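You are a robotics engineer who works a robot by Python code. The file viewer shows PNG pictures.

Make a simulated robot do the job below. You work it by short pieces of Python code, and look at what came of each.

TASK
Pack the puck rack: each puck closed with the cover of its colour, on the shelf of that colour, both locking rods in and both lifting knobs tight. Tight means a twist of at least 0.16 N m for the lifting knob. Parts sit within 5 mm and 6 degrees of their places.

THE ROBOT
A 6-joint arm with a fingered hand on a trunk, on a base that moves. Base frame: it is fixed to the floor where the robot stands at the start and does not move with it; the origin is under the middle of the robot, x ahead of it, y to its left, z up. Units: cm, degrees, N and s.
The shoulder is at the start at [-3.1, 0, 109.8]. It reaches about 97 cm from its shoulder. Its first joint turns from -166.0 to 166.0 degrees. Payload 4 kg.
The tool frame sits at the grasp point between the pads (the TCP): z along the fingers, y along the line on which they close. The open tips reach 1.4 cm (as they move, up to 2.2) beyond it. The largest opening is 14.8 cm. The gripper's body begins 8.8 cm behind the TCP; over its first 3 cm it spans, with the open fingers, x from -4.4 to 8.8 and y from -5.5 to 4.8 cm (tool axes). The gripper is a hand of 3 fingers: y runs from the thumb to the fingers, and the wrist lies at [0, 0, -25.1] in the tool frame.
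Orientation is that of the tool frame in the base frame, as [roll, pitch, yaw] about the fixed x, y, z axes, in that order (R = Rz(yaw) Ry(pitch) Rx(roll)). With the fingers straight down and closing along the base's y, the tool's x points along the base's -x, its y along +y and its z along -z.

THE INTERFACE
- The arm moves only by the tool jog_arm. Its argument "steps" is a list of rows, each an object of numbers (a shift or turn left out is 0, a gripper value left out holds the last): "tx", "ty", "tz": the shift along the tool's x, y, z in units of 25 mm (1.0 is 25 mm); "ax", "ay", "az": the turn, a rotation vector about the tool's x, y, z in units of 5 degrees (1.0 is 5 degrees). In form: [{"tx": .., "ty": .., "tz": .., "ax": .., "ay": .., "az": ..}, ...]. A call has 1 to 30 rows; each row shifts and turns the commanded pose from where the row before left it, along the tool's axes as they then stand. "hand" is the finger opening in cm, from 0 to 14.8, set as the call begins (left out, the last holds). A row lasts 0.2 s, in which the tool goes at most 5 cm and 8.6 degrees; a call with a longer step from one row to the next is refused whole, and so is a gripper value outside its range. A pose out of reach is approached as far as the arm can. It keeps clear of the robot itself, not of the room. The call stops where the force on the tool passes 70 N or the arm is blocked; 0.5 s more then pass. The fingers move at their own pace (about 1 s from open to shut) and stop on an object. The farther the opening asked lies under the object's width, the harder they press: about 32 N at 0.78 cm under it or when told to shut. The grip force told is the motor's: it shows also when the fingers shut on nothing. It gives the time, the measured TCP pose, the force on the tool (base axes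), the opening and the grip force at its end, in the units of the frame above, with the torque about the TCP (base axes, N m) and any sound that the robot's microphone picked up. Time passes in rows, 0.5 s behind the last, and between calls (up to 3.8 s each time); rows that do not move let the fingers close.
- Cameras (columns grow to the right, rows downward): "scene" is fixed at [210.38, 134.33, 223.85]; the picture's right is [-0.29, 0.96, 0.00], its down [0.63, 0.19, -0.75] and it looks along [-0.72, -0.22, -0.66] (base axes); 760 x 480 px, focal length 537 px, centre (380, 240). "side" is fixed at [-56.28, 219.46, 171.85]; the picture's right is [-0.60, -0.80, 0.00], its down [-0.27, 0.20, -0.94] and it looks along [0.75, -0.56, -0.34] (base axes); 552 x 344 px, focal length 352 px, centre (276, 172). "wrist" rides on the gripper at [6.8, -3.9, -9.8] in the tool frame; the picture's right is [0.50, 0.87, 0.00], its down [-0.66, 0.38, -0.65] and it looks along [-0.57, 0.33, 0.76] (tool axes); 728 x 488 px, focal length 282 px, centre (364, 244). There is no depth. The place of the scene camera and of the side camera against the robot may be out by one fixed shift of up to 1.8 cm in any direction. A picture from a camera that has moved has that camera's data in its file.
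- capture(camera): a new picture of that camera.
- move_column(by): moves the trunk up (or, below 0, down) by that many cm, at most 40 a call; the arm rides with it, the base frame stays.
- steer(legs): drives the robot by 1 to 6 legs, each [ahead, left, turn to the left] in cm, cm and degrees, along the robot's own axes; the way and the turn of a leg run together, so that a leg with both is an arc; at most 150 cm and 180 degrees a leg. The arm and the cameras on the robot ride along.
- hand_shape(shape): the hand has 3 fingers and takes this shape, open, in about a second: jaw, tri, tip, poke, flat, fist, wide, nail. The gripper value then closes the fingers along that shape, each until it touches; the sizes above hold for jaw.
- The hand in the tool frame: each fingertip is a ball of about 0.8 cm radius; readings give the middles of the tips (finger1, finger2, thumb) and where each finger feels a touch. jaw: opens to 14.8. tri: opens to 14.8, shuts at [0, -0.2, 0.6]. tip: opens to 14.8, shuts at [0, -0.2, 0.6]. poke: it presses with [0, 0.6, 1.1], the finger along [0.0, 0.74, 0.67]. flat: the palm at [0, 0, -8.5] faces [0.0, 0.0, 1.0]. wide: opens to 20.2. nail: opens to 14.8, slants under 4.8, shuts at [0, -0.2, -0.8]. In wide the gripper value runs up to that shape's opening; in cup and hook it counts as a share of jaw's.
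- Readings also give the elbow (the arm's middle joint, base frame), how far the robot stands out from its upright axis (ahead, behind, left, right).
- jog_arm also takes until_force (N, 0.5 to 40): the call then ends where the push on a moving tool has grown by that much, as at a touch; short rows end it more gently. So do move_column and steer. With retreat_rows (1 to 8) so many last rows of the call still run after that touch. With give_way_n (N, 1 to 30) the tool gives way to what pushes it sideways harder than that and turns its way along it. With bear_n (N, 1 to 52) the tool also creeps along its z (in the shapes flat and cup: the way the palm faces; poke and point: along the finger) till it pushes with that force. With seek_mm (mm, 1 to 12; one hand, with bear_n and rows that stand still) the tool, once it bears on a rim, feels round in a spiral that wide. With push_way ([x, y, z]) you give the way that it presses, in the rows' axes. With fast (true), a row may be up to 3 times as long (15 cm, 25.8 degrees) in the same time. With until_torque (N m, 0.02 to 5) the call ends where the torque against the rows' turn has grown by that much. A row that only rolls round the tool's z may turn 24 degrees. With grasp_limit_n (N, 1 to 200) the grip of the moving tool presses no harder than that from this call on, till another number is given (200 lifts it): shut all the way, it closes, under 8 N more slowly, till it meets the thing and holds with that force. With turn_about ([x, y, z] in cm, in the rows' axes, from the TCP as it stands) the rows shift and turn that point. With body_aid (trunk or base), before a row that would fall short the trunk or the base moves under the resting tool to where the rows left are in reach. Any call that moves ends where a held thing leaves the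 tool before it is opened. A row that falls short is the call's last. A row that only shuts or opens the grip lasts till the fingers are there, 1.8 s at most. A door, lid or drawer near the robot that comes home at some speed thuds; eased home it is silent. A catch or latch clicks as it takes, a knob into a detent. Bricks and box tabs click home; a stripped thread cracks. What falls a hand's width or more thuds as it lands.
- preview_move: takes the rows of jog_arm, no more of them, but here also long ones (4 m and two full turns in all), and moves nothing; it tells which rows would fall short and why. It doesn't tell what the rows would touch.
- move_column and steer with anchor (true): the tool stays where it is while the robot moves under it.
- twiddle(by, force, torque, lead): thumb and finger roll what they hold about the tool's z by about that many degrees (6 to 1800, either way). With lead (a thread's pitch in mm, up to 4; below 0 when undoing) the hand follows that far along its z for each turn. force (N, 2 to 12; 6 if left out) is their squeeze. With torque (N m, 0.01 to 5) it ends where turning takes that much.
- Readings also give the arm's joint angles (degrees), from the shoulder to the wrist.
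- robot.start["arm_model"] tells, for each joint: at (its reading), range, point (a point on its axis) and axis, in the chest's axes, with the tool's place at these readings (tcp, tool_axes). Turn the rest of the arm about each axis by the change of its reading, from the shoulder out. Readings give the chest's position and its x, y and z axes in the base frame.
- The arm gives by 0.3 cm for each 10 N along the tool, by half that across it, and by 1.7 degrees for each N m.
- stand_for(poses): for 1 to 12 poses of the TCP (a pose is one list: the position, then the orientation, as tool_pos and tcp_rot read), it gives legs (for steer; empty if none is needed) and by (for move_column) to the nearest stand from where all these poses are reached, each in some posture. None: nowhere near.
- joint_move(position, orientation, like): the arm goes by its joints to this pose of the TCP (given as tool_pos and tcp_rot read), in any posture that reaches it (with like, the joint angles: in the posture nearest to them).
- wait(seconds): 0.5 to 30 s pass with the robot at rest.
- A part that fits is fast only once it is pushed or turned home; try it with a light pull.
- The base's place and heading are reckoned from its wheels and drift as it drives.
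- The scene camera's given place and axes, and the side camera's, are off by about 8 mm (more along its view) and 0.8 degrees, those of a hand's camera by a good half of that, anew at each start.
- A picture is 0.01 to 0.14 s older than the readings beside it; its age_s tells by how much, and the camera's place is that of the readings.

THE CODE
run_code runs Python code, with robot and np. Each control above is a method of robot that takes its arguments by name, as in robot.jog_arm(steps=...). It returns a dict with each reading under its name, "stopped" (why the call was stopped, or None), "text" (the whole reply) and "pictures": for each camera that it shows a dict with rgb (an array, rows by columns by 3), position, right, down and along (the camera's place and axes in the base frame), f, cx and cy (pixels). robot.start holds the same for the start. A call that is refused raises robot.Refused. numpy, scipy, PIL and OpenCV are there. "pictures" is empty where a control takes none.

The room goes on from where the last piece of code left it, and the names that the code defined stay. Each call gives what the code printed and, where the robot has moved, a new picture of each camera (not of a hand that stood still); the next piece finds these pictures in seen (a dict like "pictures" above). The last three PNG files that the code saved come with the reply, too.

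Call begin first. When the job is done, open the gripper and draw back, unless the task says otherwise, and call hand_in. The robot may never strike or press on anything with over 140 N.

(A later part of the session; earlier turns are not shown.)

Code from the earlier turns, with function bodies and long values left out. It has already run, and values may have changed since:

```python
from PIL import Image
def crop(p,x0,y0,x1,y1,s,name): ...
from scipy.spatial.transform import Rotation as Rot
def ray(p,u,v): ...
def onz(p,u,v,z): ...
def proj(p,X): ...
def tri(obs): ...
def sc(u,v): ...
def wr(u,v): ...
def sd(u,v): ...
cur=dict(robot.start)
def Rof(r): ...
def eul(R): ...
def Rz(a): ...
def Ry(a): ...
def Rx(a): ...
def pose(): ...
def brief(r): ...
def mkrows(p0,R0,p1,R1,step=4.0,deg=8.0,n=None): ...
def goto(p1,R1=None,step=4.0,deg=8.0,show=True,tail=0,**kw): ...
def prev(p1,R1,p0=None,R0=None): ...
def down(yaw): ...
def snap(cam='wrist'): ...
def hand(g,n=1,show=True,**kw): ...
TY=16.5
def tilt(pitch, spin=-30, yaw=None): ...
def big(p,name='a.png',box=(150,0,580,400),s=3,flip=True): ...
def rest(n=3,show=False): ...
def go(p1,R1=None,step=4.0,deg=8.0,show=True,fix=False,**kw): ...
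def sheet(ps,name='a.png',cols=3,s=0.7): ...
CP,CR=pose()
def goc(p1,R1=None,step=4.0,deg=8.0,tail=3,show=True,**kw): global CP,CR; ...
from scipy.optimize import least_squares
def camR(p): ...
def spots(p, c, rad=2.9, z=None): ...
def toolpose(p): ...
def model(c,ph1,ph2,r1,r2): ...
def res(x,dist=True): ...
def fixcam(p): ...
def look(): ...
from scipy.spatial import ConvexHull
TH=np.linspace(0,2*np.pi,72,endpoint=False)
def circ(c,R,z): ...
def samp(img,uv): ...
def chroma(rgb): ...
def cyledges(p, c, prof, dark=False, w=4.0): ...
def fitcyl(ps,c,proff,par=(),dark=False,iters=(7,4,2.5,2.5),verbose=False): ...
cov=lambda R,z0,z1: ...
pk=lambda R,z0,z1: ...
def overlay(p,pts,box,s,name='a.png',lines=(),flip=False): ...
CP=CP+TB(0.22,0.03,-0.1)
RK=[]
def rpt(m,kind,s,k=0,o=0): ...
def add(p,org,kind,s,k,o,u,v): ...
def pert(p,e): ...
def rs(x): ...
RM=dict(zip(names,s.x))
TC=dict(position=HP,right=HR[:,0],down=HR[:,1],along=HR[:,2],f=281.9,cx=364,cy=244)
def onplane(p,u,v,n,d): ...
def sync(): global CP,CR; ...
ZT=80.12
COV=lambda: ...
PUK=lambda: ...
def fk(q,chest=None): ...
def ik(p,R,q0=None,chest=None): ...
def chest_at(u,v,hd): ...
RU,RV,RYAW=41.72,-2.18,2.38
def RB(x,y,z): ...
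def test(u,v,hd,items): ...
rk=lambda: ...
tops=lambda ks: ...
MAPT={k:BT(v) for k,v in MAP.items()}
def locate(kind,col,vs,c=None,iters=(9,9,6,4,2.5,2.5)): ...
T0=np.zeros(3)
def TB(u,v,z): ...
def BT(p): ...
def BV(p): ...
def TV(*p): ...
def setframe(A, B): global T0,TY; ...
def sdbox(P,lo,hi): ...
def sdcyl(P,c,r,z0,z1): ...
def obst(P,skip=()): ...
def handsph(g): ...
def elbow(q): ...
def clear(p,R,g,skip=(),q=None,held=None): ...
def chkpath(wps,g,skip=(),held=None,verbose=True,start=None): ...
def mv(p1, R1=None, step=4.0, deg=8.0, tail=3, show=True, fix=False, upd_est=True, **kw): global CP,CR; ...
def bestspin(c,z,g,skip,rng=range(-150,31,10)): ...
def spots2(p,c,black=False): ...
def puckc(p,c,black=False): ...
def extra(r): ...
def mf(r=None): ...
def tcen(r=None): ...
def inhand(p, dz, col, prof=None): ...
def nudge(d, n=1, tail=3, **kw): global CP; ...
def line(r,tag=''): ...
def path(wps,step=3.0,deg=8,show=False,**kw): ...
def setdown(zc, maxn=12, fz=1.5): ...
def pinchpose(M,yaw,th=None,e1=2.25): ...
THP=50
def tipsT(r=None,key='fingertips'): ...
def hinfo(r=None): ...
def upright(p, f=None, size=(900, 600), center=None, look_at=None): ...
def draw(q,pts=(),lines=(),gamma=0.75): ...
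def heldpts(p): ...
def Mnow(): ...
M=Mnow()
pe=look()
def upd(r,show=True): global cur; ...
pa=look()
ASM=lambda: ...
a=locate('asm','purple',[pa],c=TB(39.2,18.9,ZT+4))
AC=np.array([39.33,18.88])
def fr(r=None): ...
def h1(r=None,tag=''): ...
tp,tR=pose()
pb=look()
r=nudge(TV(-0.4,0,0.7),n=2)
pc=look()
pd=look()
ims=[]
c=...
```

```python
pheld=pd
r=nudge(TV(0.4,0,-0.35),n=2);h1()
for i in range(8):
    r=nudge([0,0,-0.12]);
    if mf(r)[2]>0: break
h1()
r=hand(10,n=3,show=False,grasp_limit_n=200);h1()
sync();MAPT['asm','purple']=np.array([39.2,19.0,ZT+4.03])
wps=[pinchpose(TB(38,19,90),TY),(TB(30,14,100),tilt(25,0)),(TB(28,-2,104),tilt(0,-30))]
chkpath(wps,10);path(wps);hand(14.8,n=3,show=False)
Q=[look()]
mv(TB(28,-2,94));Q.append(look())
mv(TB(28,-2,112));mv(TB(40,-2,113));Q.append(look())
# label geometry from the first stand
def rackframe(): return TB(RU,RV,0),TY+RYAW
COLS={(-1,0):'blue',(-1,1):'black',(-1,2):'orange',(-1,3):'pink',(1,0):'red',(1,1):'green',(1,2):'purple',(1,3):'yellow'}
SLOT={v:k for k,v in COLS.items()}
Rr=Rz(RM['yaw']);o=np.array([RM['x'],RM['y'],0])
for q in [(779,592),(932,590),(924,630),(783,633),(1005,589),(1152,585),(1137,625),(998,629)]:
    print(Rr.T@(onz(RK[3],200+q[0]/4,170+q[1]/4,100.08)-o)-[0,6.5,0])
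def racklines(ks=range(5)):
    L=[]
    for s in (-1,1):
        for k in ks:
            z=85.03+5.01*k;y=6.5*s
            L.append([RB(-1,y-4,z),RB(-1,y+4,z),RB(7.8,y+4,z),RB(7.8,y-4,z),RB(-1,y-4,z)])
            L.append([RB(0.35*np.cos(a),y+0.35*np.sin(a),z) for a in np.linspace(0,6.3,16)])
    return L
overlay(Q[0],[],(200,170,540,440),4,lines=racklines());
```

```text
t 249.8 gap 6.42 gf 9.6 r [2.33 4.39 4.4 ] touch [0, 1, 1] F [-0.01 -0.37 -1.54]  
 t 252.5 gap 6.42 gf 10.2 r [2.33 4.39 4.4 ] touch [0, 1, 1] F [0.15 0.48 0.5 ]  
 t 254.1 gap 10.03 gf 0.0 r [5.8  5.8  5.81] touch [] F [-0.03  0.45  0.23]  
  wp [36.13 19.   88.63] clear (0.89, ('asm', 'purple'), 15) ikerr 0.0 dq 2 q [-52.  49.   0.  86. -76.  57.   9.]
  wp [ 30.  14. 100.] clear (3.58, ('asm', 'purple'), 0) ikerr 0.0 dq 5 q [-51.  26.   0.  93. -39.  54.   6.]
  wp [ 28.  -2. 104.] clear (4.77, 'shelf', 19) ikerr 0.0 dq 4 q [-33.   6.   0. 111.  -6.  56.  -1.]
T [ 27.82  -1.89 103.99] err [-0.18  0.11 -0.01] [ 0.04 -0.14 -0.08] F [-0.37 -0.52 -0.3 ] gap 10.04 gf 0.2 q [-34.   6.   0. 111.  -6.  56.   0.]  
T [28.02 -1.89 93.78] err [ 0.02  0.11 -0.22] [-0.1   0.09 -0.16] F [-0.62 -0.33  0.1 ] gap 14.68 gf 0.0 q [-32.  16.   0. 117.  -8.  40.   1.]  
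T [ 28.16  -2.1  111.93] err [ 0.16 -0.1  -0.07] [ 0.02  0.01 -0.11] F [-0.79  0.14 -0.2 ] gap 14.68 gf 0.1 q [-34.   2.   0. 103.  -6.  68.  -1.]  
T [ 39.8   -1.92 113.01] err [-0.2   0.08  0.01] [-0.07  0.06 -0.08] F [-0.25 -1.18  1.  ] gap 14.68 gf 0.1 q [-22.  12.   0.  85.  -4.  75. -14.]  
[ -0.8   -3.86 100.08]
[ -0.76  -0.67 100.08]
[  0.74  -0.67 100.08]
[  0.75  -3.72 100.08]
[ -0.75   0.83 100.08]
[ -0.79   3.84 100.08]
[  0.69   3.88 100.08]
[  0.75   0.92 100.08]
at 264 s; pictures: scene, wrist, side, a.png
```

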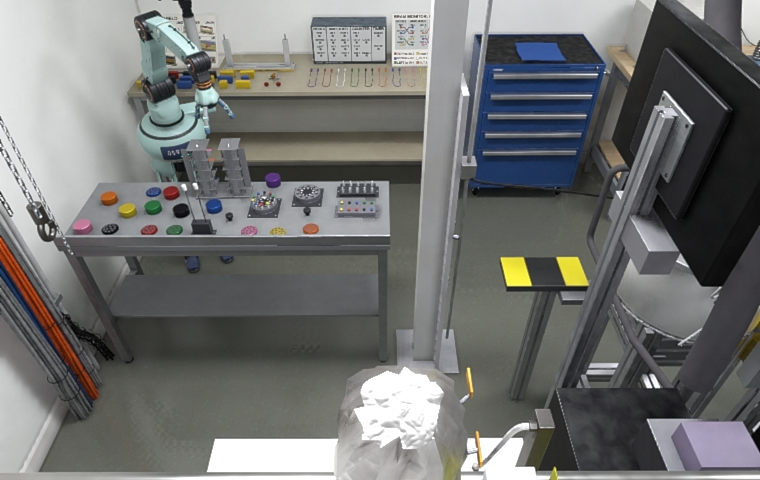

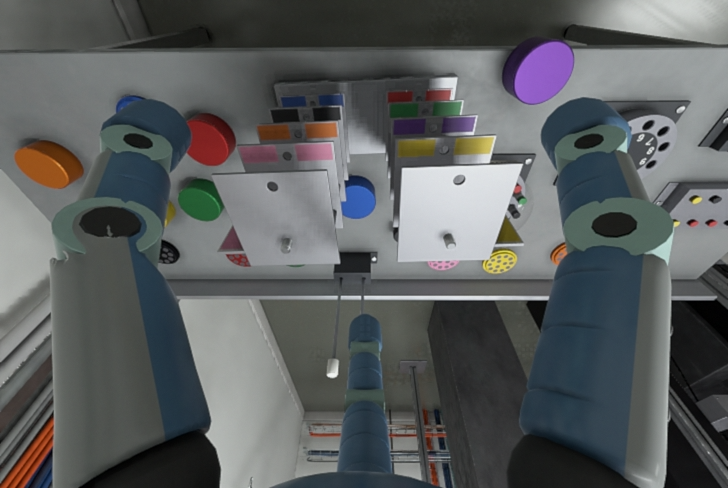

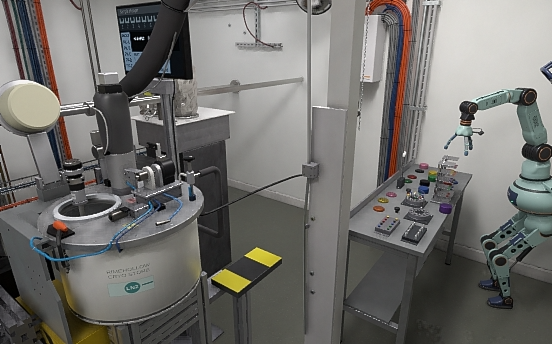

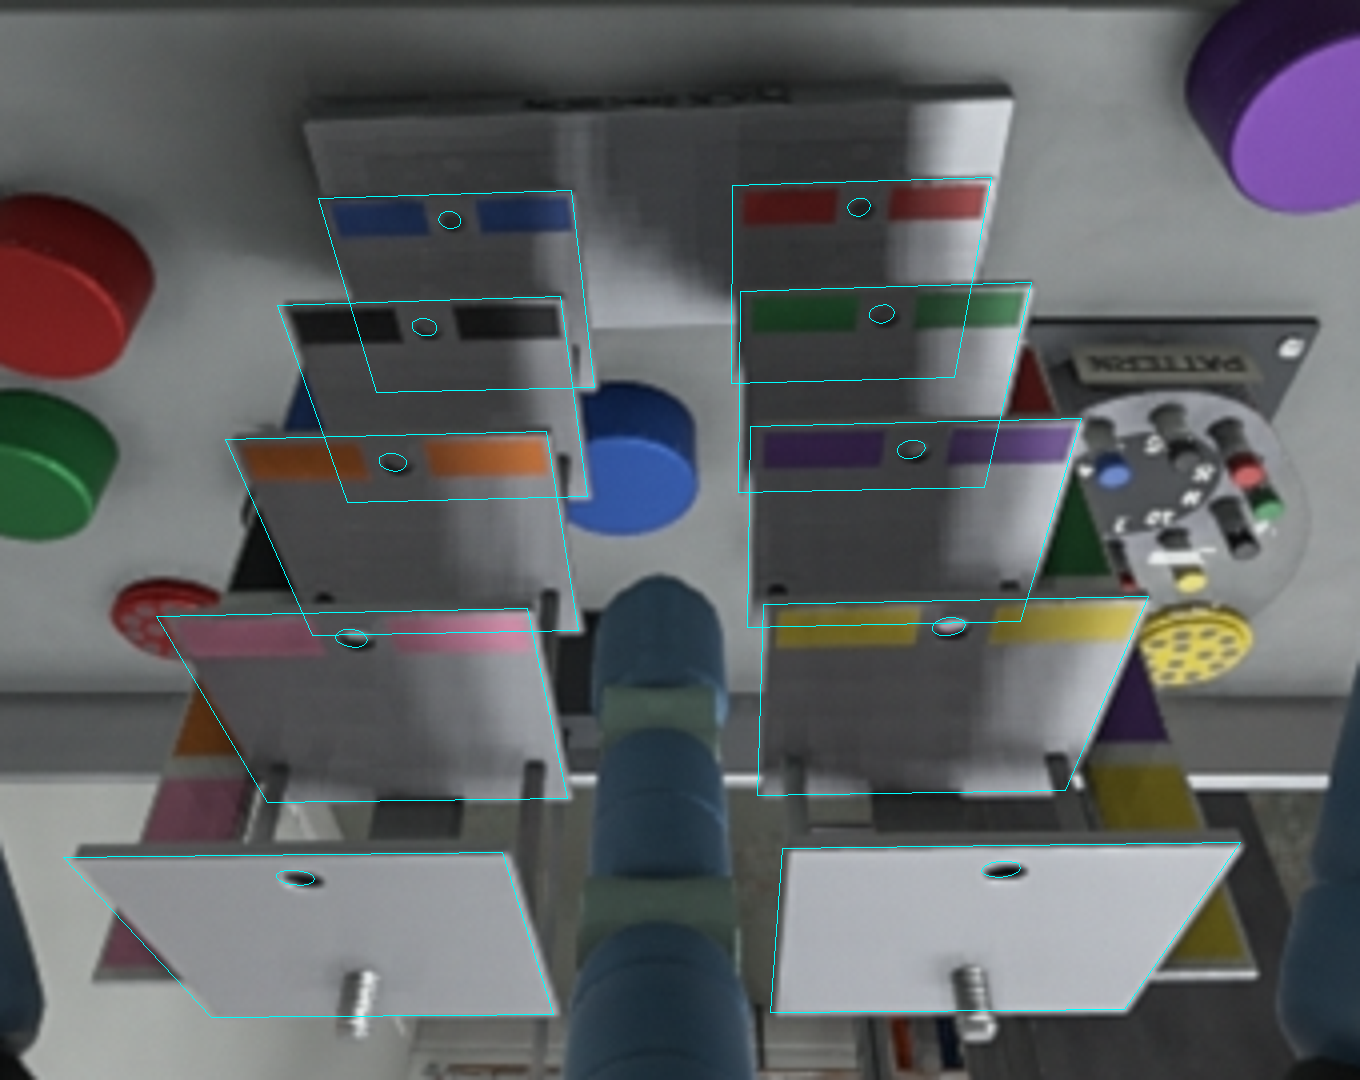

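```python
RZ=0.0
def RB(x,y,z): return TB(*(np.array([RU,RV,RZ])+Rz(RYAW)@np.array([x,y,z],float)))
def BR(p): return (BT(p)-[RU,RV,RZ])@Rz(RYAW)
def edgefind(rgb,a,nn,w,ref=None):
    ts=np.arange(-w,w+0.01,0.25);pts=a+ts[:,None]*nn
    if pts.min()<1 or pts[:,0].max()>727 or pts[:,1].max()>487: return None
    s=samp(rgb,pts);ch=s-s.mean(1,keepdims=True)
    f=ch@ref
    if f.max()<14 or np.linalg.norm(ch[-2:].mean(0))>12 or ch[np.argmax(f)]@ref<0.9*np.linalg.norm(ch[np.argmax(f)]): return None
    g=-np.gradient(f);i=np.argmax(g)
    if g[i]<1 or i<3 or i>len(ts)-4: return None
    sl=slice(i-3,i+4);ww=np.clip(g[sl],0,None)
    return a+nn*(ww@ts[sl])/ww.sum()
REF={k:np.array(v,float)-np.mean(v) for k,v in dict(blue=(40,65,130),orange=(190,105,55),pink=(190,120,155),red=(150,50,50),green=(45,100,55),purple=(80,50,120),yellow=(160,145,55)).items()}
REF={k:v/np.linalg.norm(v) for k,v in REF.items()}
def fitrack(ps,ws=(7,5,3,2.5),apply=True):
    global RU,RV,RYAW,RZ
    x=np.array([RU,RV,RZ,RYAW,0.]);S_=[]
    for (s,k),col in COLS.items():
        if col=='black': continue
        z=85.03+5.01*k
        for o in (-1,1):
            yc=6.5*s+o*2.3
            for t in np.linspace(-1.1,1.1,5):
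                S_+=[(col,[-0.77,yc+t,z],[-1,0,0]),(col,[0.74,yc+t,z],[1,0,0])]
            for t in (-0.3,0,0.3):
                S_+=[(col,[t,yc-1.5,z],[0,-1,0]),(col,[t,yc+1.5,z],[0,1,0])]
    L=np.array([a[1] for a in S_]);N=np.array([a[2] for a in S_],float)
    def W3(x,L): return (x[:3]+L@Rz(x[3]).T)@Rz(TY).T+T0
    for w in ws:
        E=[]
        for p in ps:
            rgb=p['rgb'].astype(float);uv=proj(p,W3(x,L));tg=proj(p,W3(x,L+np.cross(N,[0,0,1])*0.05))-uv;on=proj(p,W3(x,L+N*0.05))-uv
            idx=[];F=[];NN=[]
            for i in range(len(L)):
                nn=np.array([tg[i,1],-tg[i,0]]);nn/=np.linalg.norm(nn);nn*=np.sign(nn@on[i])
                f=edgefind(rgb,uv[i],nn,w,REF[S_[i][0]])
                if f is not None: idx.append(i);F.append(f);NN.append(nn)
            if idx: E.append((p,idx,np.array(F),np.array(NN)))
        s_=least_squares(lambda x:np.r_[np.concatenate([((proj(p,W3(x,L[i]))-F)*NN).sum(1)-x[4] for p,i,F,NN in E]),x[4]*3],x,loss='cauchy',f_scale=0.5);x=s_.x
    print('rack',x,'n',len(s_.fun),'med',np.median(np.abs(s_.fun)).round(2))
    if apply: RU,RV,RZ,RYAW=x[:4]
    return x
for p in Q: fitrack([p],apply=False)
fitrack(Q)
def fitheld(p,col,x0=None,ws=(8,6,4,2.5,2.5)):
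    # pose of the held closed puck in the tool frame: centre of the bottom, and tilts
    q=dict(TC);rgb=p['rgb'].astype(float);R0=tilt(THP,30).T@Rz(TY)
    c0=np.array([-2.25*np.cos(np.radians(30)),-1.125,0.55])+R0@[0,0,-2.3]
    prof=[(3.35,0.03),(3.35,3.85),(3.3,3.96),(3.2,4.0)];Lc=np.vstack([circ([0,0],*a) for a in prof]);n=len(TH)
    def W3(x,L): return c0+(x[:3]+(L-[0,0,2])@Rot.from_rotvec(np.radians([x[3],x[4],0])).as_matrix().T+[0,0,2])@R0.T
    x=np.zeros(5) if x0 is None else np.array(x0,float)
    for w in ws:
        uv=proj(q,W3(x,Lc));hv=ConvexHull(uv).vertices;Ls=[];NN=[];F=[];cen=uv.mean(0)
        for a,b in zip(hv,np.roll(hv,-1)):
            t=uv[b]-uv[a];ln=np.linalg.norm(t);nn=np.array([t[1],-t[0]])/ln;nn*=np.sign(nn@(uv[a]-cen))
            for f_ in (np.arange(max(1,int(ln/4)))+0.5)/max(1,int(ln/4)):
                l=Lc[a]*(1-f_)+Lc[b]*f_;a_=proj(q,W3(x,l[None]))[0]
                f=edgefind(rgb,a_,nn,w,REF[col]) if col!='black' else darkedge(rgb,a_,nn,w)
                if f is not None: Ls.append(l);NN.append(nn);F.append(f)
        Ls,NN,F=map(np.array,(Ls,NN,F))
        if len(Ls)<10: return None
        s_=least_squares(lambda x:np.r_[((proj(q,W3(x,Ls))-F)*NN).sum(1),x/[0.3,0.3,0.5,8,8]],x,loss='soft_l1',f_scale=0.5);x=s_.x
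    return dict(x=x,n=len(Ls),med=np.median(np.abs(s_.fun)).round(2),c=W3(x,np.zeros((1,3)))[0],R=R0@Rot.from_rotvec(np.radians([x[3],x[4],0])).as_matrix())
def darkedge(rgb,a,nn,w):
    ts=np.arange(-w,w+0.01,0.25);pts=a+ts[:,None]*nn
    s=samp(rgb,pts)
    if np.abs(s-s.mean(1,keepdims=True)).max()>12: return None
    g=np.gradient(s.mean(1));i=np.argmax(g)
    if g[i]<1.2 or i<3 or i>len(ts)-4 or s[:i].mean()>70: return None
    sl=slice(i-3,i+4);ww=np.clip(g[sl],0,None);return a+nn*(ww@ts[sl])/ww.sum()
ims=[]
for p in (pb,pc,pheld):
    h=fitheld(p,'purple');print({k:h[k] for k in('x','n','med')});PKT,PKR=h['c'],h['R']
    pts,c=heldpts(p);ims.append(draw(upright(p,look_at=c+[0,0,2],size=(750,520)),pts))
sheet(ims,cols=2,s=1)
a=locate('asm','purple',Q[2:]);print(BT(a[0]),a[1:])
```

```text
rack [41.63 -2.05  0.04  2.29  0.31] n 217 med 0.23
rack [41.7  -2.08  0.06  2.18  0.34] n 196 med 0.31
rack [41.66 -2.08  0.06  2.28  0.43] n 184 med 0.31
rack [41.65 -2.08  0.06  2.27  0.36] n 596 med 0.33
{'x': array([-0.19,  0.04,  0.09,  0.23, -0.58]), 'n': 68, 'med': np.float64(0.23)}
{'x': array([-0.22,  0.08, -0.03, -0.77, -0.73]), 'n': 78, 'med': np.float64(0.23)}
{'x': array([-0.16,  0.08,  0.02,  0.2 , -0.76]), 'n': 84, 'med': np.float64(0.3)}
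[39.17 18.96 84.15] (54, np.float64(0.47487432128369383))
at 264 s; pictures: a.png
```

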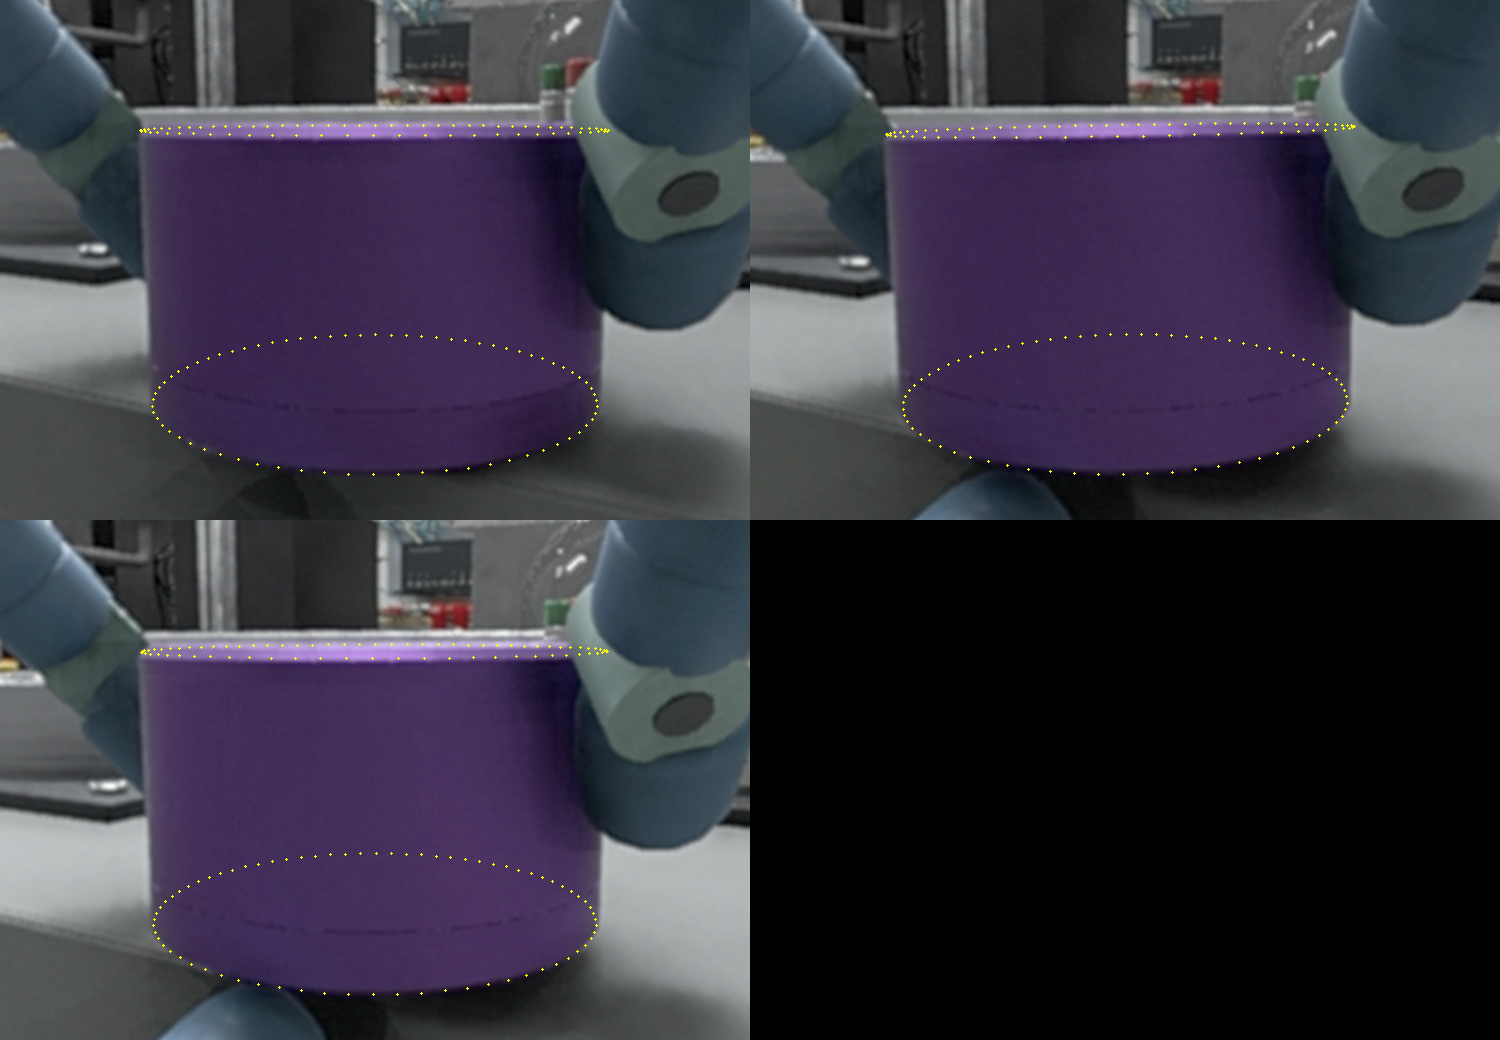

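```python
def pinch(AC,col,check=True):
    global PKT,PKR
    MAPT['asm',col]=np.r_[AC,ZT+4.03]
    wps=[pinchpose(TB(AC[0]-1.5,AC[1],90),TY),pinchpose(TB(AC[0]-0.3,AC[1],85),TY)]
    path(wps)
    mv(*pinchpose(TB(AC[0],AC[1],82.42),TY),step=1.0,fix=True)
    r=hand(7.7,n=3,show=False);h1()
    r=hand(6.2,n=2,show=False,grasp_limit_n=10);h1()
    r=nudge(TV(-0.4,0,0.8),n=2);h1()
    assert sum(t is not None for t in r.get('touch') or [])>=2 and mf(r)[2]<-0.8
    del MAPT['asm',col]
    p=look();h=fitheld(p,col);print({k:h[k] for k in('x','n','med')});PKT,PKR=h['c'],h['R']
    return h
def slotpose(col,x,dz,h=None,dy=0):
    s,k=SLOT[col];R=tilt(THP,30,TY+RYAW)
    return RB(x,6.5*s+dy,85.03+5.01*k+dz)-R@PKT,R
def showheld(ps,name='a.png',ks=range(5)):
    ims=[]
    for p in ps:
        pts,c=heldpts(p);ims.append(draw(upright(p,look_at=c+[0,0,2]+TV(1.5,0,0),size=(750,560),f=650),pts,racklines(ks)))
    sheet(ims,name,cols=2 if len(ims)>1 else 1,s=1)
AC=np.array([39.18,18.97])
path([(TB(28,-2,113),tilt(0,-30)),(TB(30,19,100),tilt(25,0))],hand=10)
h=pinch(AC,'purple')
HP_=lambda:np.array([[*(PKT+PKR@np.array([2.3*np.cos(a),2.3*np.sin(a),z])),1.05] for a in np.radians(np.arange(0,360,30)) for z in (1.05,2.95)])
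p1,R1=slotpose('purple',-6,0.35)
wps=[(CP+TV(-1.5,0,3),CR),(TB(BT(p1)[0]-1,16,p1[2]),R1),(p1,R1)]
chkpath(wps,7.3,held=HP_());path(wps,step=2.5,fix=True);h1()
p=look();h=fitheld(p,'purple');print({k:h[k] for k in('x','n','med')});PKT,PKR=h['c'],h['R']
print('puck bottom in rack frame',BR(p['tp']+p['tR']@PKT),'axis',BV(p['tR']@PKR[:,2]))
showheld([p],ks=(2,3))
```

```text
T [30.17 19.01 99.96] err [ 0.17  0.01 -0.04] [-0.09 -0.2   0.08] F [-0.17 -0.57  0.5 ] gap 9.83 gf 0.2 q [-52.  34.   0.  80. -37.  59.   4.]  
T [37.14 19.06 83.84] err [0.13 0.09 0.21] [-0.12  0.24 -0.05] F [ 0.1  -0.35 -1.  ] gap 9.83 gf 0.1 q [-51.  54.   0.  83. -79.  55.  13.]  
T [37.41 18.87 81.07] err [ 0.09 -0.1   0.02] [ 0.04 -0.28 -0.05] F [ 0.46 -0.56 -0.2 ] gap 9.83 gf 0.0 q [-50.  58.   0.  82. -81.  55.  15.]  
 t 275.4 gap 7.74 gf 0.0 r [4.54 4.77 4.73] touch [0, 0, 1] F [ 0.03 -0.27  0.04]  
 t 276.3 gap 6.88 gf 9.9 r [3.23 4.34 4.39] touch [0, 1, 1] F [ 0.4  -0.19  0.6 ]  
 t 277.5 gap 6.46 gf 10.0 r [2.4  4.25 4.31] touch [0, 1, 1] F [-0.23 -0.42 -1.48]  
{'x': array([-0.33,  0.1 , -0.22, -1.12, -0.34]), 'n': 82, 'med': np.float64(0.22)}
  wp [35.47 18.91 84.86] clear (2.05, 'table', 68) ikerr 0.0 dq 2 q [-52.  53.   0.  85. -78.  56.  13.]
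  wp [32.85 16.   96.61] clear (4.13, 'table', 0) ikerr 0.0 dq 3 q [-56.  36.   0.  97. -74.  58.   7.]
  wp [33.85  4.06 96.61] clear (1.97, 'shelf', 63) ikerr 0.0 dq 4 q [-51.  23.   0. 121. -85.  53.  21.]
T [33.87  4.15 96.65] err [0.02 0.09 0.04] [ 0.27 -0.07  0.45] F [ 0.47  0.17 -1.8 ] gap 6.53 gf 10.1 q [-51.  23.   0. 121. -86.  53.  21.]  {'touch': [None, [-3.4, 1.95, 0.6], [-0.15, -3.86, 0.53]]}
 t 283.5 gap 6.53 gf 10.1 r [2.4  4.26 4.4 ] touch [0, 1, 1] F [-0.64 -0.   -1.52]  
{'x': array([-0.24,  0.  , -0.15, -0.77,  0.31]), 'n': 69, 'med': np.float64(0.24)}
puck bottom in rack frame [-5.85  6.46 95.54] axis [0.   0.01 1.  ]
at 284 s; pictures: scene, wrist, side, a.png
```

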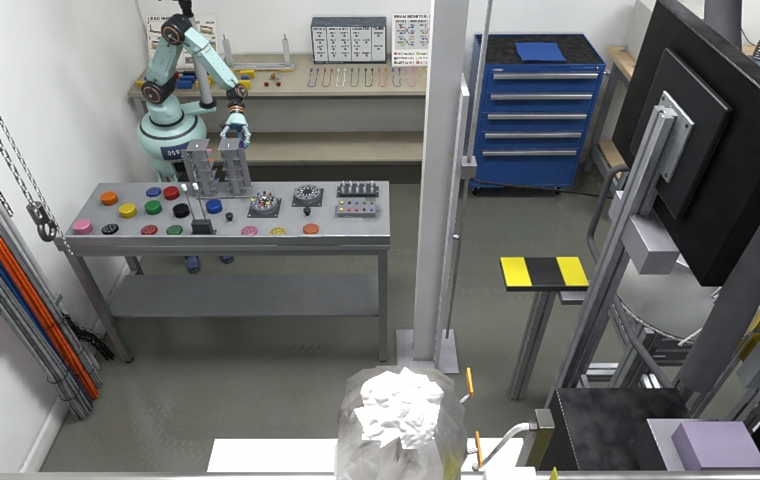

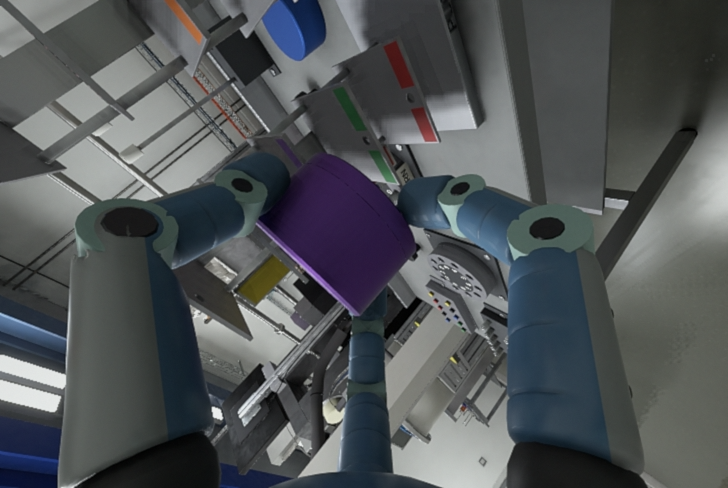

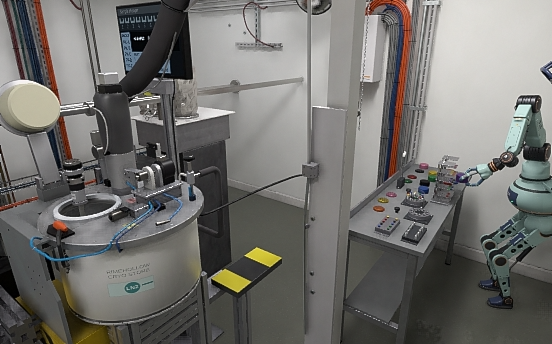

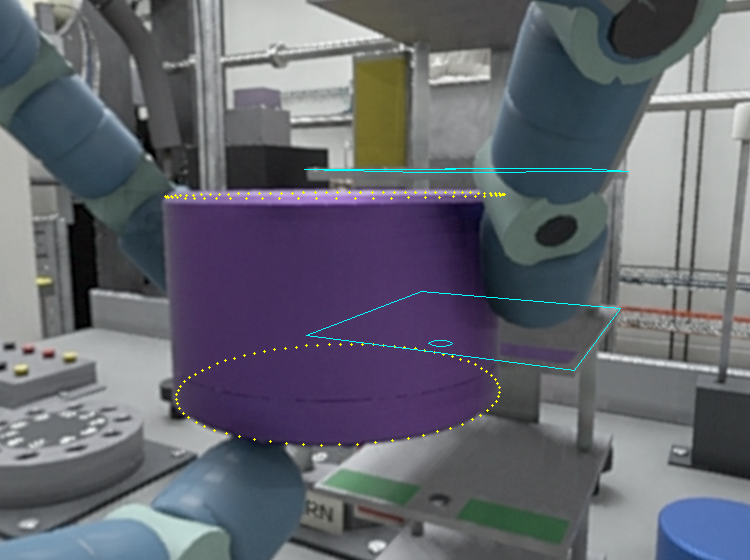

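```python
def RV_(*p): return Rz(TY+RYAW)@np.array(p,float)
def puckR(r=None):
    r=r or cur;return BR(np.array(r['tool_pos'])+Rof(r['tcp_rot'])@PKT)
p1,R1=slotpose('purple',-5,0.3);mv(p1,R1,step=1,fix=True);print(puckR())
ps=[]
for d in (1,1,1,1,0.6,0.6,0.3,0.3):
    r=nudge(RV_(d,0,0),n=2,until_force=3);print(puckR(),end=' ');h1()
    if r['stopped'] or abs(mf(r)[0])>2: break
    if len(ps)==0 and puckR()[0]>-2.5: ps.append(look())
ps.append(look());showheld(ps,ks=(2,3))
```

```text
T [34.84  4.29 96.44] err [ 0.06  0.11 -0.05] [-0.35  0.03 -0.28] F [ 0.55 -0.59 -1.7 ] gap 6.52 gf 10.9 q [-50.  24.   0. 120. -85.  53.  20.]  {'touch': [None, [-3.47, 1.77, 0.61], [-0.27, -3.89, 0.6]]}
[-4.94  6.59 95.3 ]
[-4.04  6.47 95.18]  t 287.4 gap 6.52 gf 10.2 r [2.4  4.37 4.4 ] touch [0, 1, 1] F [ 0.07  0.18 -1.77]  
[-3.    6.47 95.12]  t 288.6 gap 6.52 gf 9.9 r [2.4  4.37 4.4 ] touch [0, 1, 1] F [ 0.01 -0.21 -1.68]  
[-1.88  6.5  95.15]  t 289.8 gap 6.52 gf 10.3 r [2.4  4.37 4.4 ] touch [0, 1, 1] F [ 0.14  0.16 -1.52]  
[-0.99  6.5  95.2 ]  t 291.0 gap 6.52 gf 10.1 r [2.4  4.37 4.4 ] touch [0, 1, 1] F [ 0.01  0.16 -1.4 ]  
[-0.58  6.4  95.19]  t 292.2 gap 6.52 gf 10.0 r [2.4  4.37 4.4 ] touch [0, 1, 1] F [-0.04 -0.12 -1.53]  
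[-0.27  6.31 95.18]  t 293.3 gap 6.52 gf 9.9 r [2.4  4.37 4.4 ] touch [0, 1, 1] F [nan nan nan] stopped in row 3: the force on the tool changed by as much as was asked; the commanded pose now lies on the row's line, as far along as the tool got
at 293 s; pictures: scene, wrist, side, a.png
```

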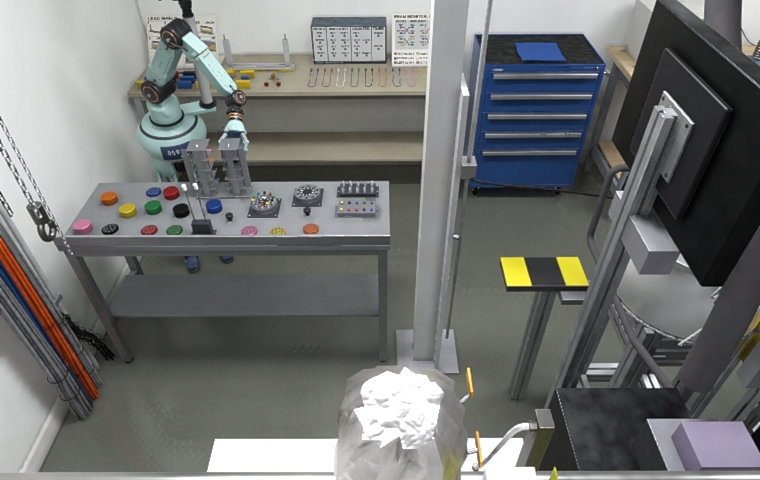

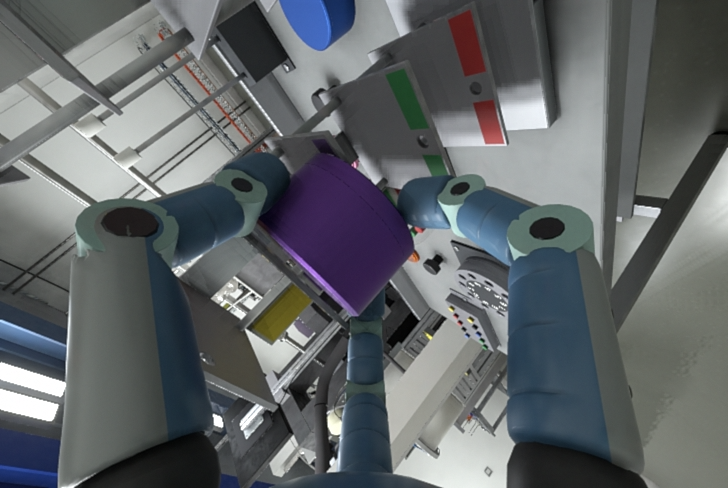

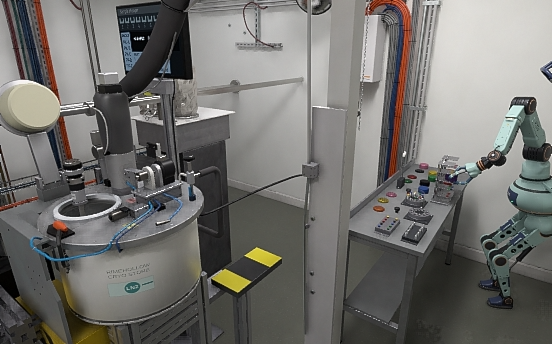

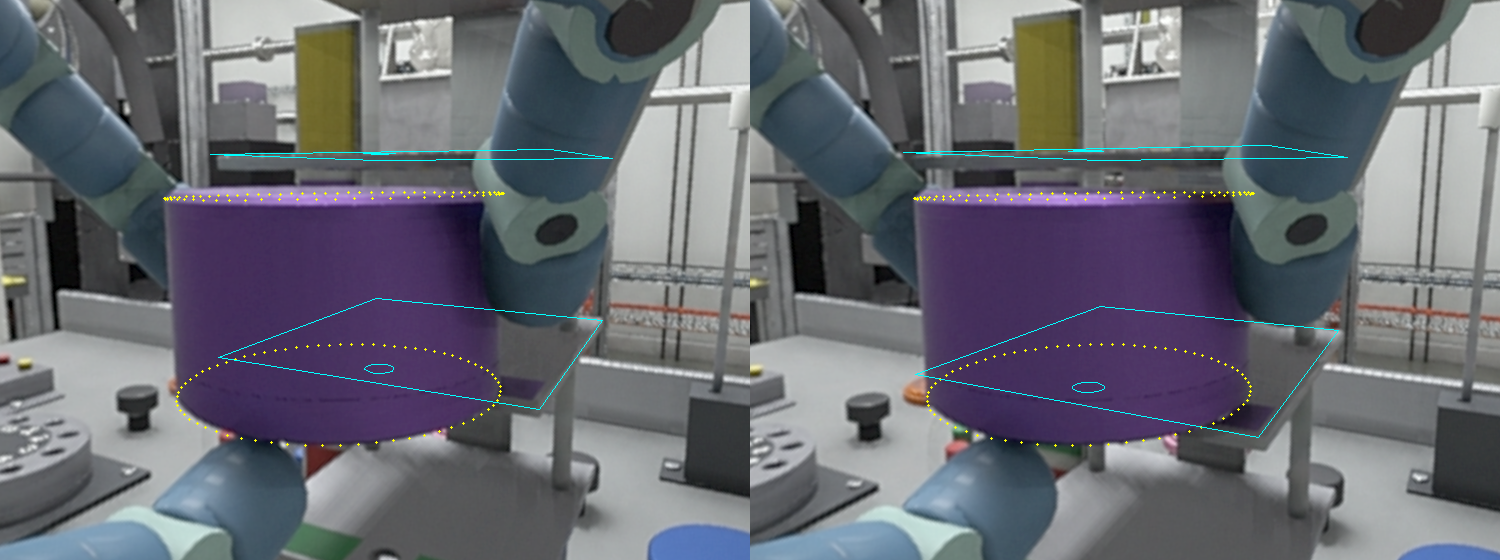

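```python
print(cur['text'])
r=rest(4);h1();print(puckR(),BV(r['torque']),r['touch'],BR(np.array([np.array(r['tool_pos'])+Rof(r['tcp_rot'])@np.array(t) for t in r['fingertips']])))
p=look();h=fitheld(p,'purple');print({k:h[k] for k in('x','n','med')})
pts,c=heldpts(p)
Image.fromarray(draw(upright(p,look_at=c+[0,0,2]+TV(1.5,0,0),size=(1400,1000),f=1300),gamma=0.6)).save('a.png')
```

```text
t: 293.3
tool_pos: [36.37, 15.29, 96.32]
tcp_rot: [-149.0, 41.3, -119.0]
wrist_force: [-0.7, -0.9, -1.4]
torque: [0.03, 0.01, -0.06]
finger_gap: 6.52
grip_force: 9.9
shape: jaw
fingertips: [[2.08, 1.19, 0.19], [-3.82, 2.12, 0.55], [0.06, -4.4, 0.63]]
touch: [-, [-3.51, 1.78, 0.65], [-0.25, -3.94, 0.61]]
joint angles: [-43.9, 25.1, 0.0, 116.3, -88.0, 49.5, 16.5]
elbow: [18.65, -12.32, 139.53]
joints allow a turn about the tool's z of: [150.0, -180.0]
trunk travel left (down, up): [-25.0, 6.7]
robot x, y, heading: [15.23, -32.96, 39.8]
stands out: [51.4, 29.3, 36.7, 26.0]
chest position: [10.82, -36.83, 110.31]
chest axes: [[0.7555, 0.6368, -0.1541], [-0.6445, 0.7646, -0.0001], [0.1178, 0.0993, 0.9881]]
stopped in row 3: the force on the tool changed by as much as was asked; the commanded pose now lies on the row's line, as far along as the tool got
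 t 294.2 gap 6.52 gf 10.0 r [2.4  4.37 4.4 ] touch [0, 1, 1] F [-1.35 -0.7  -1.72]  
[-0.27  6.31 95.19] [ 0.04 -0.02 -0.09] [None, [-3.52, 1.84, 0.56], [-0.29, -3.9, 0.61]] [[-3.29  6.33 94.31]
 [-0.01 10.09 97.62]
 [-0.04  2.5  97.53]]
{'x': array([-0.09,  0.09, -0.19,  0.85,  1.16]), 'n': 57, 'med': np.float64(0.69)}
at 294 s; pictures: scene, wrist, side, a.png
```

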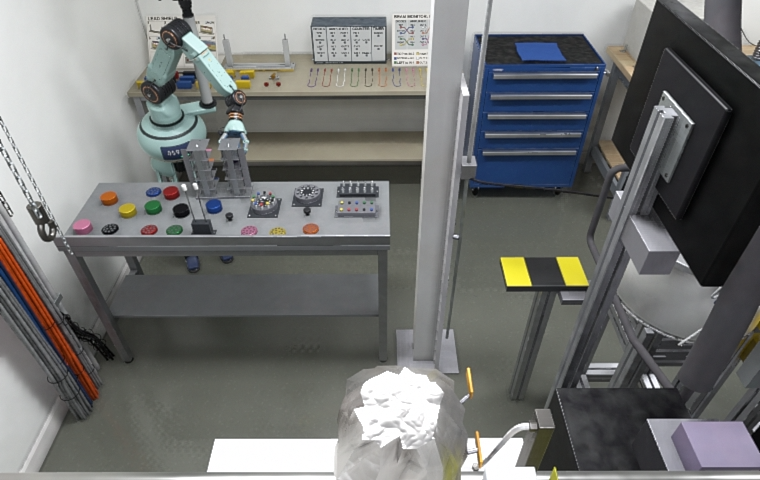

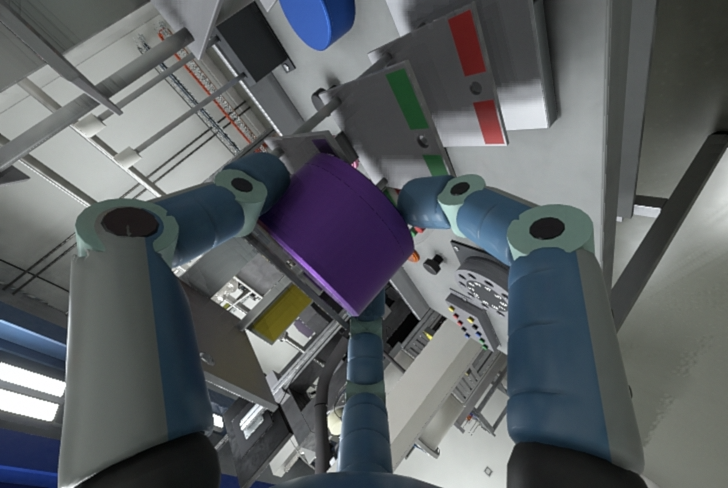

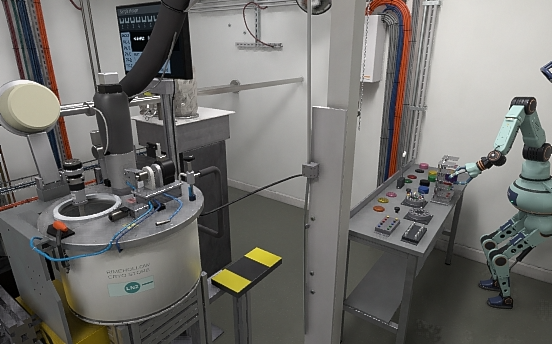

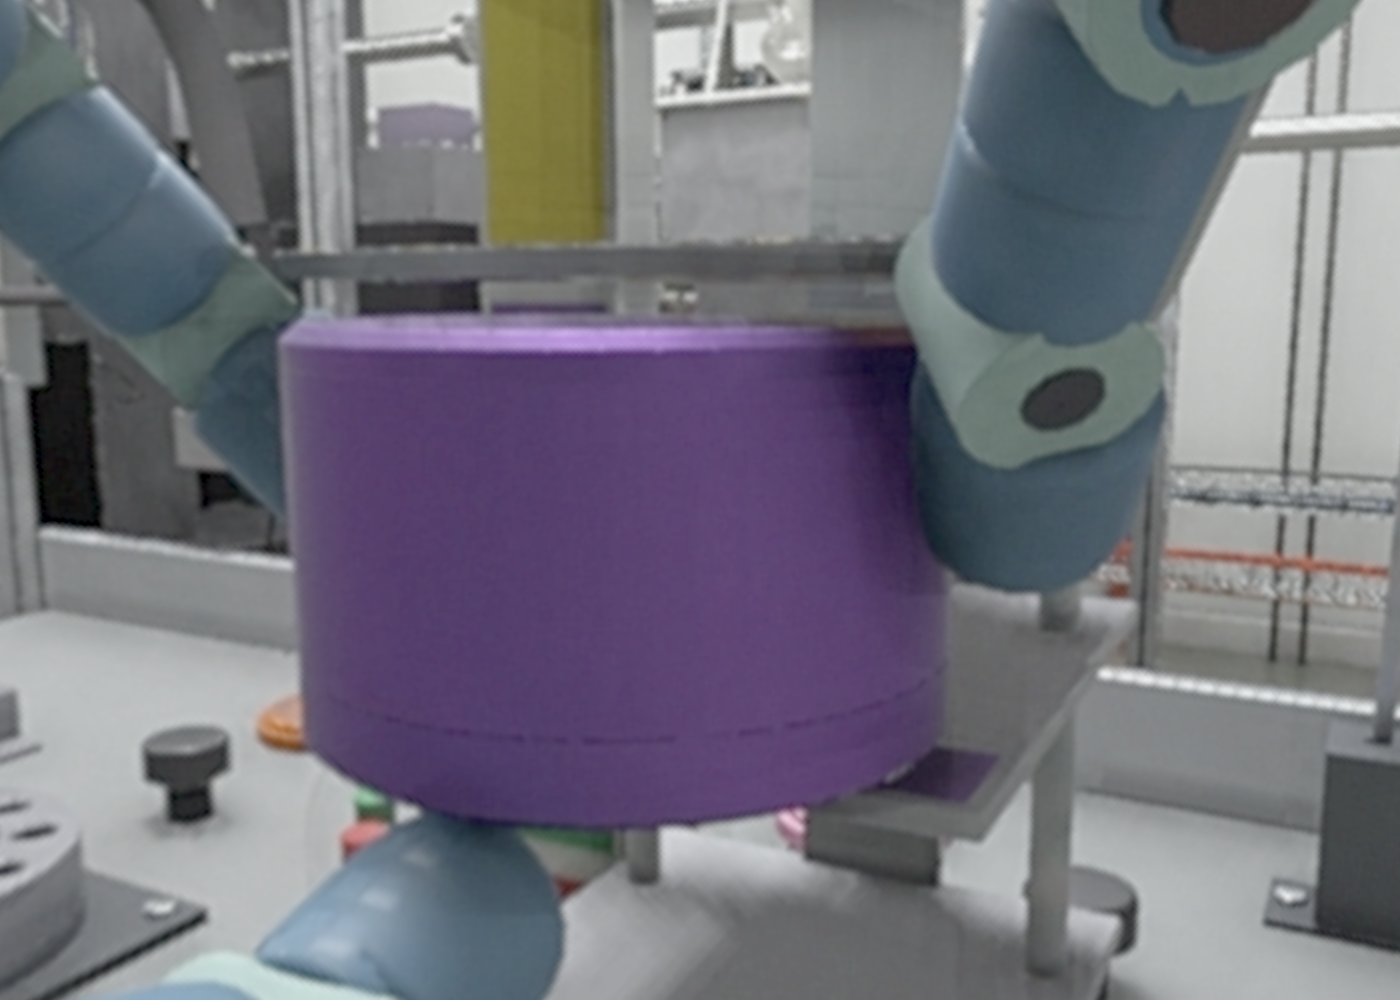

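```python
sync()
for i in range(6):
    r=nudge([0,0,-0.1]);print(puckR(),end=' ');h1()
    if mf(r)[2]>-0.6: break
for i in range(3):
    r=nudge(RV_(0.15,0,0));print(puckR(),BV(r['torque']),end=' ');h1()
    if mf(r)[0]<-2.5: break
```

```text
[-0.12  6.51 95.13]  t 295.1 gap 6.52 gf 10.0 r [2.4  4.37 4.4 ] touch [0, 1, 1] F [-1.87 -0.32 -2.1 ]  
[-0.12  6.49 94.98]  t 296.0 gap 6.52 gf 10.1 r [2.4  4.37 4.4 ] touch [0, 1, 1] F [-0.61 -0.08 -1.85]  
[-0.2   6.48 94.97]  t 296.9 gap 6.58 gf 9.8 r [2.4  4.37 4.4 ] touch [0, 1, 1] F [-0.06  0.27  1.62]  
[-0.16  6.48 94.98] [ 0.   -0.02 -0.01]  t 297.9 gap 6.56 gf 9.8 r [2.4  4.37 4.4 ] touch [0, 1, 1] F [-1.68  0.07  0.61]  
[ 0.16  6.38 95.02] [ 0.02 -0.08 -0.06]  t 298.8 gap 6.56 gf 10.3 r [2.4  4.37 4.4 ] touch [0, 1, 1] F [-1.37 -0.45 -0.48]  
[ 0.13  6.44 95.06] [ 0.09 -0.06 -0.05]  t 299.7 gap 6.56 gf 10.5 r [2.4  4.37 4.4 ] touch [0, 1, 1] F [-2.48 -0.98 -1.24]
at 300 s; pictures: scene, wrist, side
```

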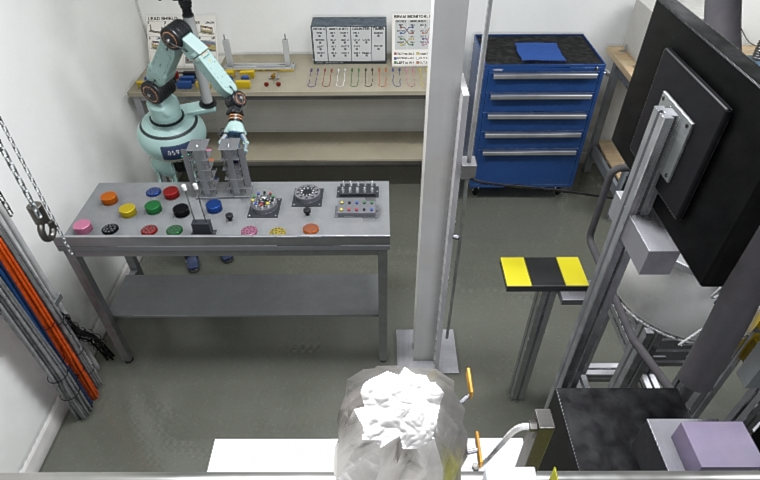

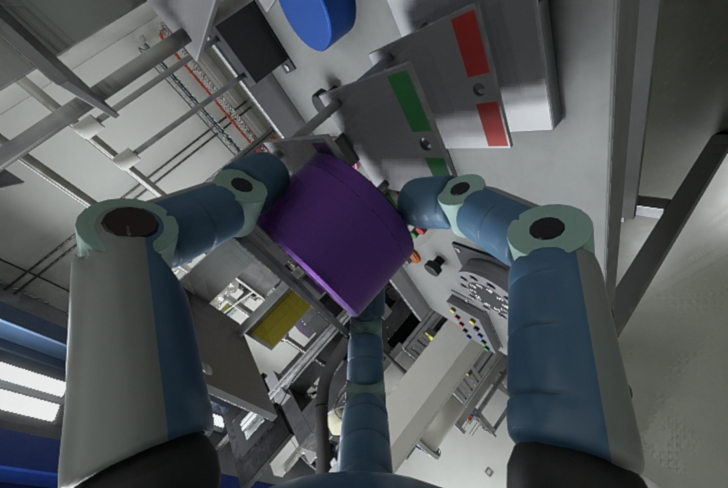

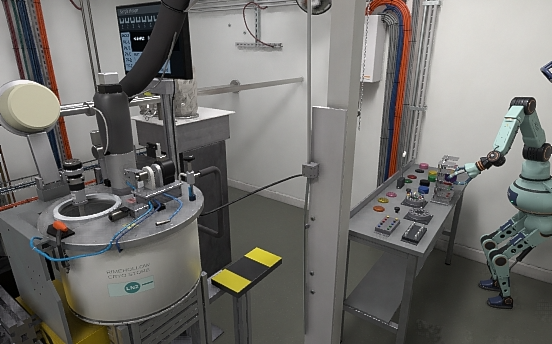

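```python
r=nudge([0,0,-0.1]);h1()
r=hand(9.5,n=3,show=False,grasp_limit_n=200);h1()
p1=look()
r=nudge(RV_(-7,0,0),n=5,until_force=4);h1()
rest();sync()
p2=look()
def shelfprof(k):
    z=85.03+5.01*k+RZ
    return lambda:[(3.35,z+0.05),(3.35,z+3.85),(3.3,z+3.96),(3.2,z+4.0)]
ims=[]
for p in (p1,p2):
    c=RB(0.15,6.5,95.05);ims.append(draw(upright(p,look_at=c+[0,0,2],size=(750,560),f=650),[circ(c,3.35,c[2]),circ(c,3.35,c[2]+3.9)],racklines((2,3))))
sheet(ims,cols=2,s=1)
F2=np.array([-7.1,4.1,0.6])
def pushpose(col,x,h=1.6,th=50,dy=0):
    s,k=SLOT[col];R=tilt(th,-30,TY+RYAW)
    return RB(x,6.5*s+dy,85.03+5.01*k+h)-R@F2,R
for col in ('purple','red','blue','pink'):
    print(col);chkpath([pushpose(col,-6.5),pushpose(col,0.3)],14.8)
```

```text
t 300.6 gap 6.56 gf 10.5 r [2.4  4.37 4.4 ] touch [0, 1, 1] F [-0.74 -0.13  1.87]  
 t 302.2 gap 9.57 gf 0.1 r [5.55 5.64 5.62] touch [] F [-0.28  0.03  0.61]  
 t 305.8 gap 9.57 gf 0.0 r [5.55 5.64 5.62] touch [] F [ 0.15  0.17 -0.35]  
purple
  wp [29.17  3.93 90.82] clear (3.61, 'shelf', 15) ikerr 0.0 dq 9 q [-56.  31.   0. 123. -88.  55.  93.]
  wp [35.97  4.2  90.82] clear (0.84, 'shelf', 15) ikerr 0.0 dq 2 q [-47.  32.   0. 119. -93.  51.  89.]
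red
  wp [29.17  3.93 80.8 ] clear (3.49, 'shelf', 15) ikerr 0.0 dq 11 q [-54.  46.   0. 119. -97.  55. 107.]
  wp [35.97  4.2  80.8 ] clear (0.84, 'shelf', 15) ikerr 0.0 dq 2 q [ -46.   46.    0.  116. -103.   52.  103.]
blue
  wp [29.69 -9.06 80.8 ] clear (3.32, 'shelf', 15) ikerr 0.0 dq 10 q [ -48.   43.    0.  141. -116.   60.  128.]
  wp [36.48 -8.79 80.8 ] clear (0.84, 'shelf', 15) ikerr 0.0 dq 3 q [ -37.   42.    0.  137. -123.   57.  122.]
pink
  wp [29.69 -9.06 95.83] clear (3.3, 'shelf', 15) ikerr 0.0 dq 10 q [-52.  13.   0. 146. -95.  54.  99.]
  wp [36.48 -8.79 95.83] clear (0.84, 'shelf', 15) ikerr 0.0 dq 3 q [ -39.   14.    0.  141. -104.   48.   95.]
at 307 s; pictures: scene, wrist, side, a.png
```

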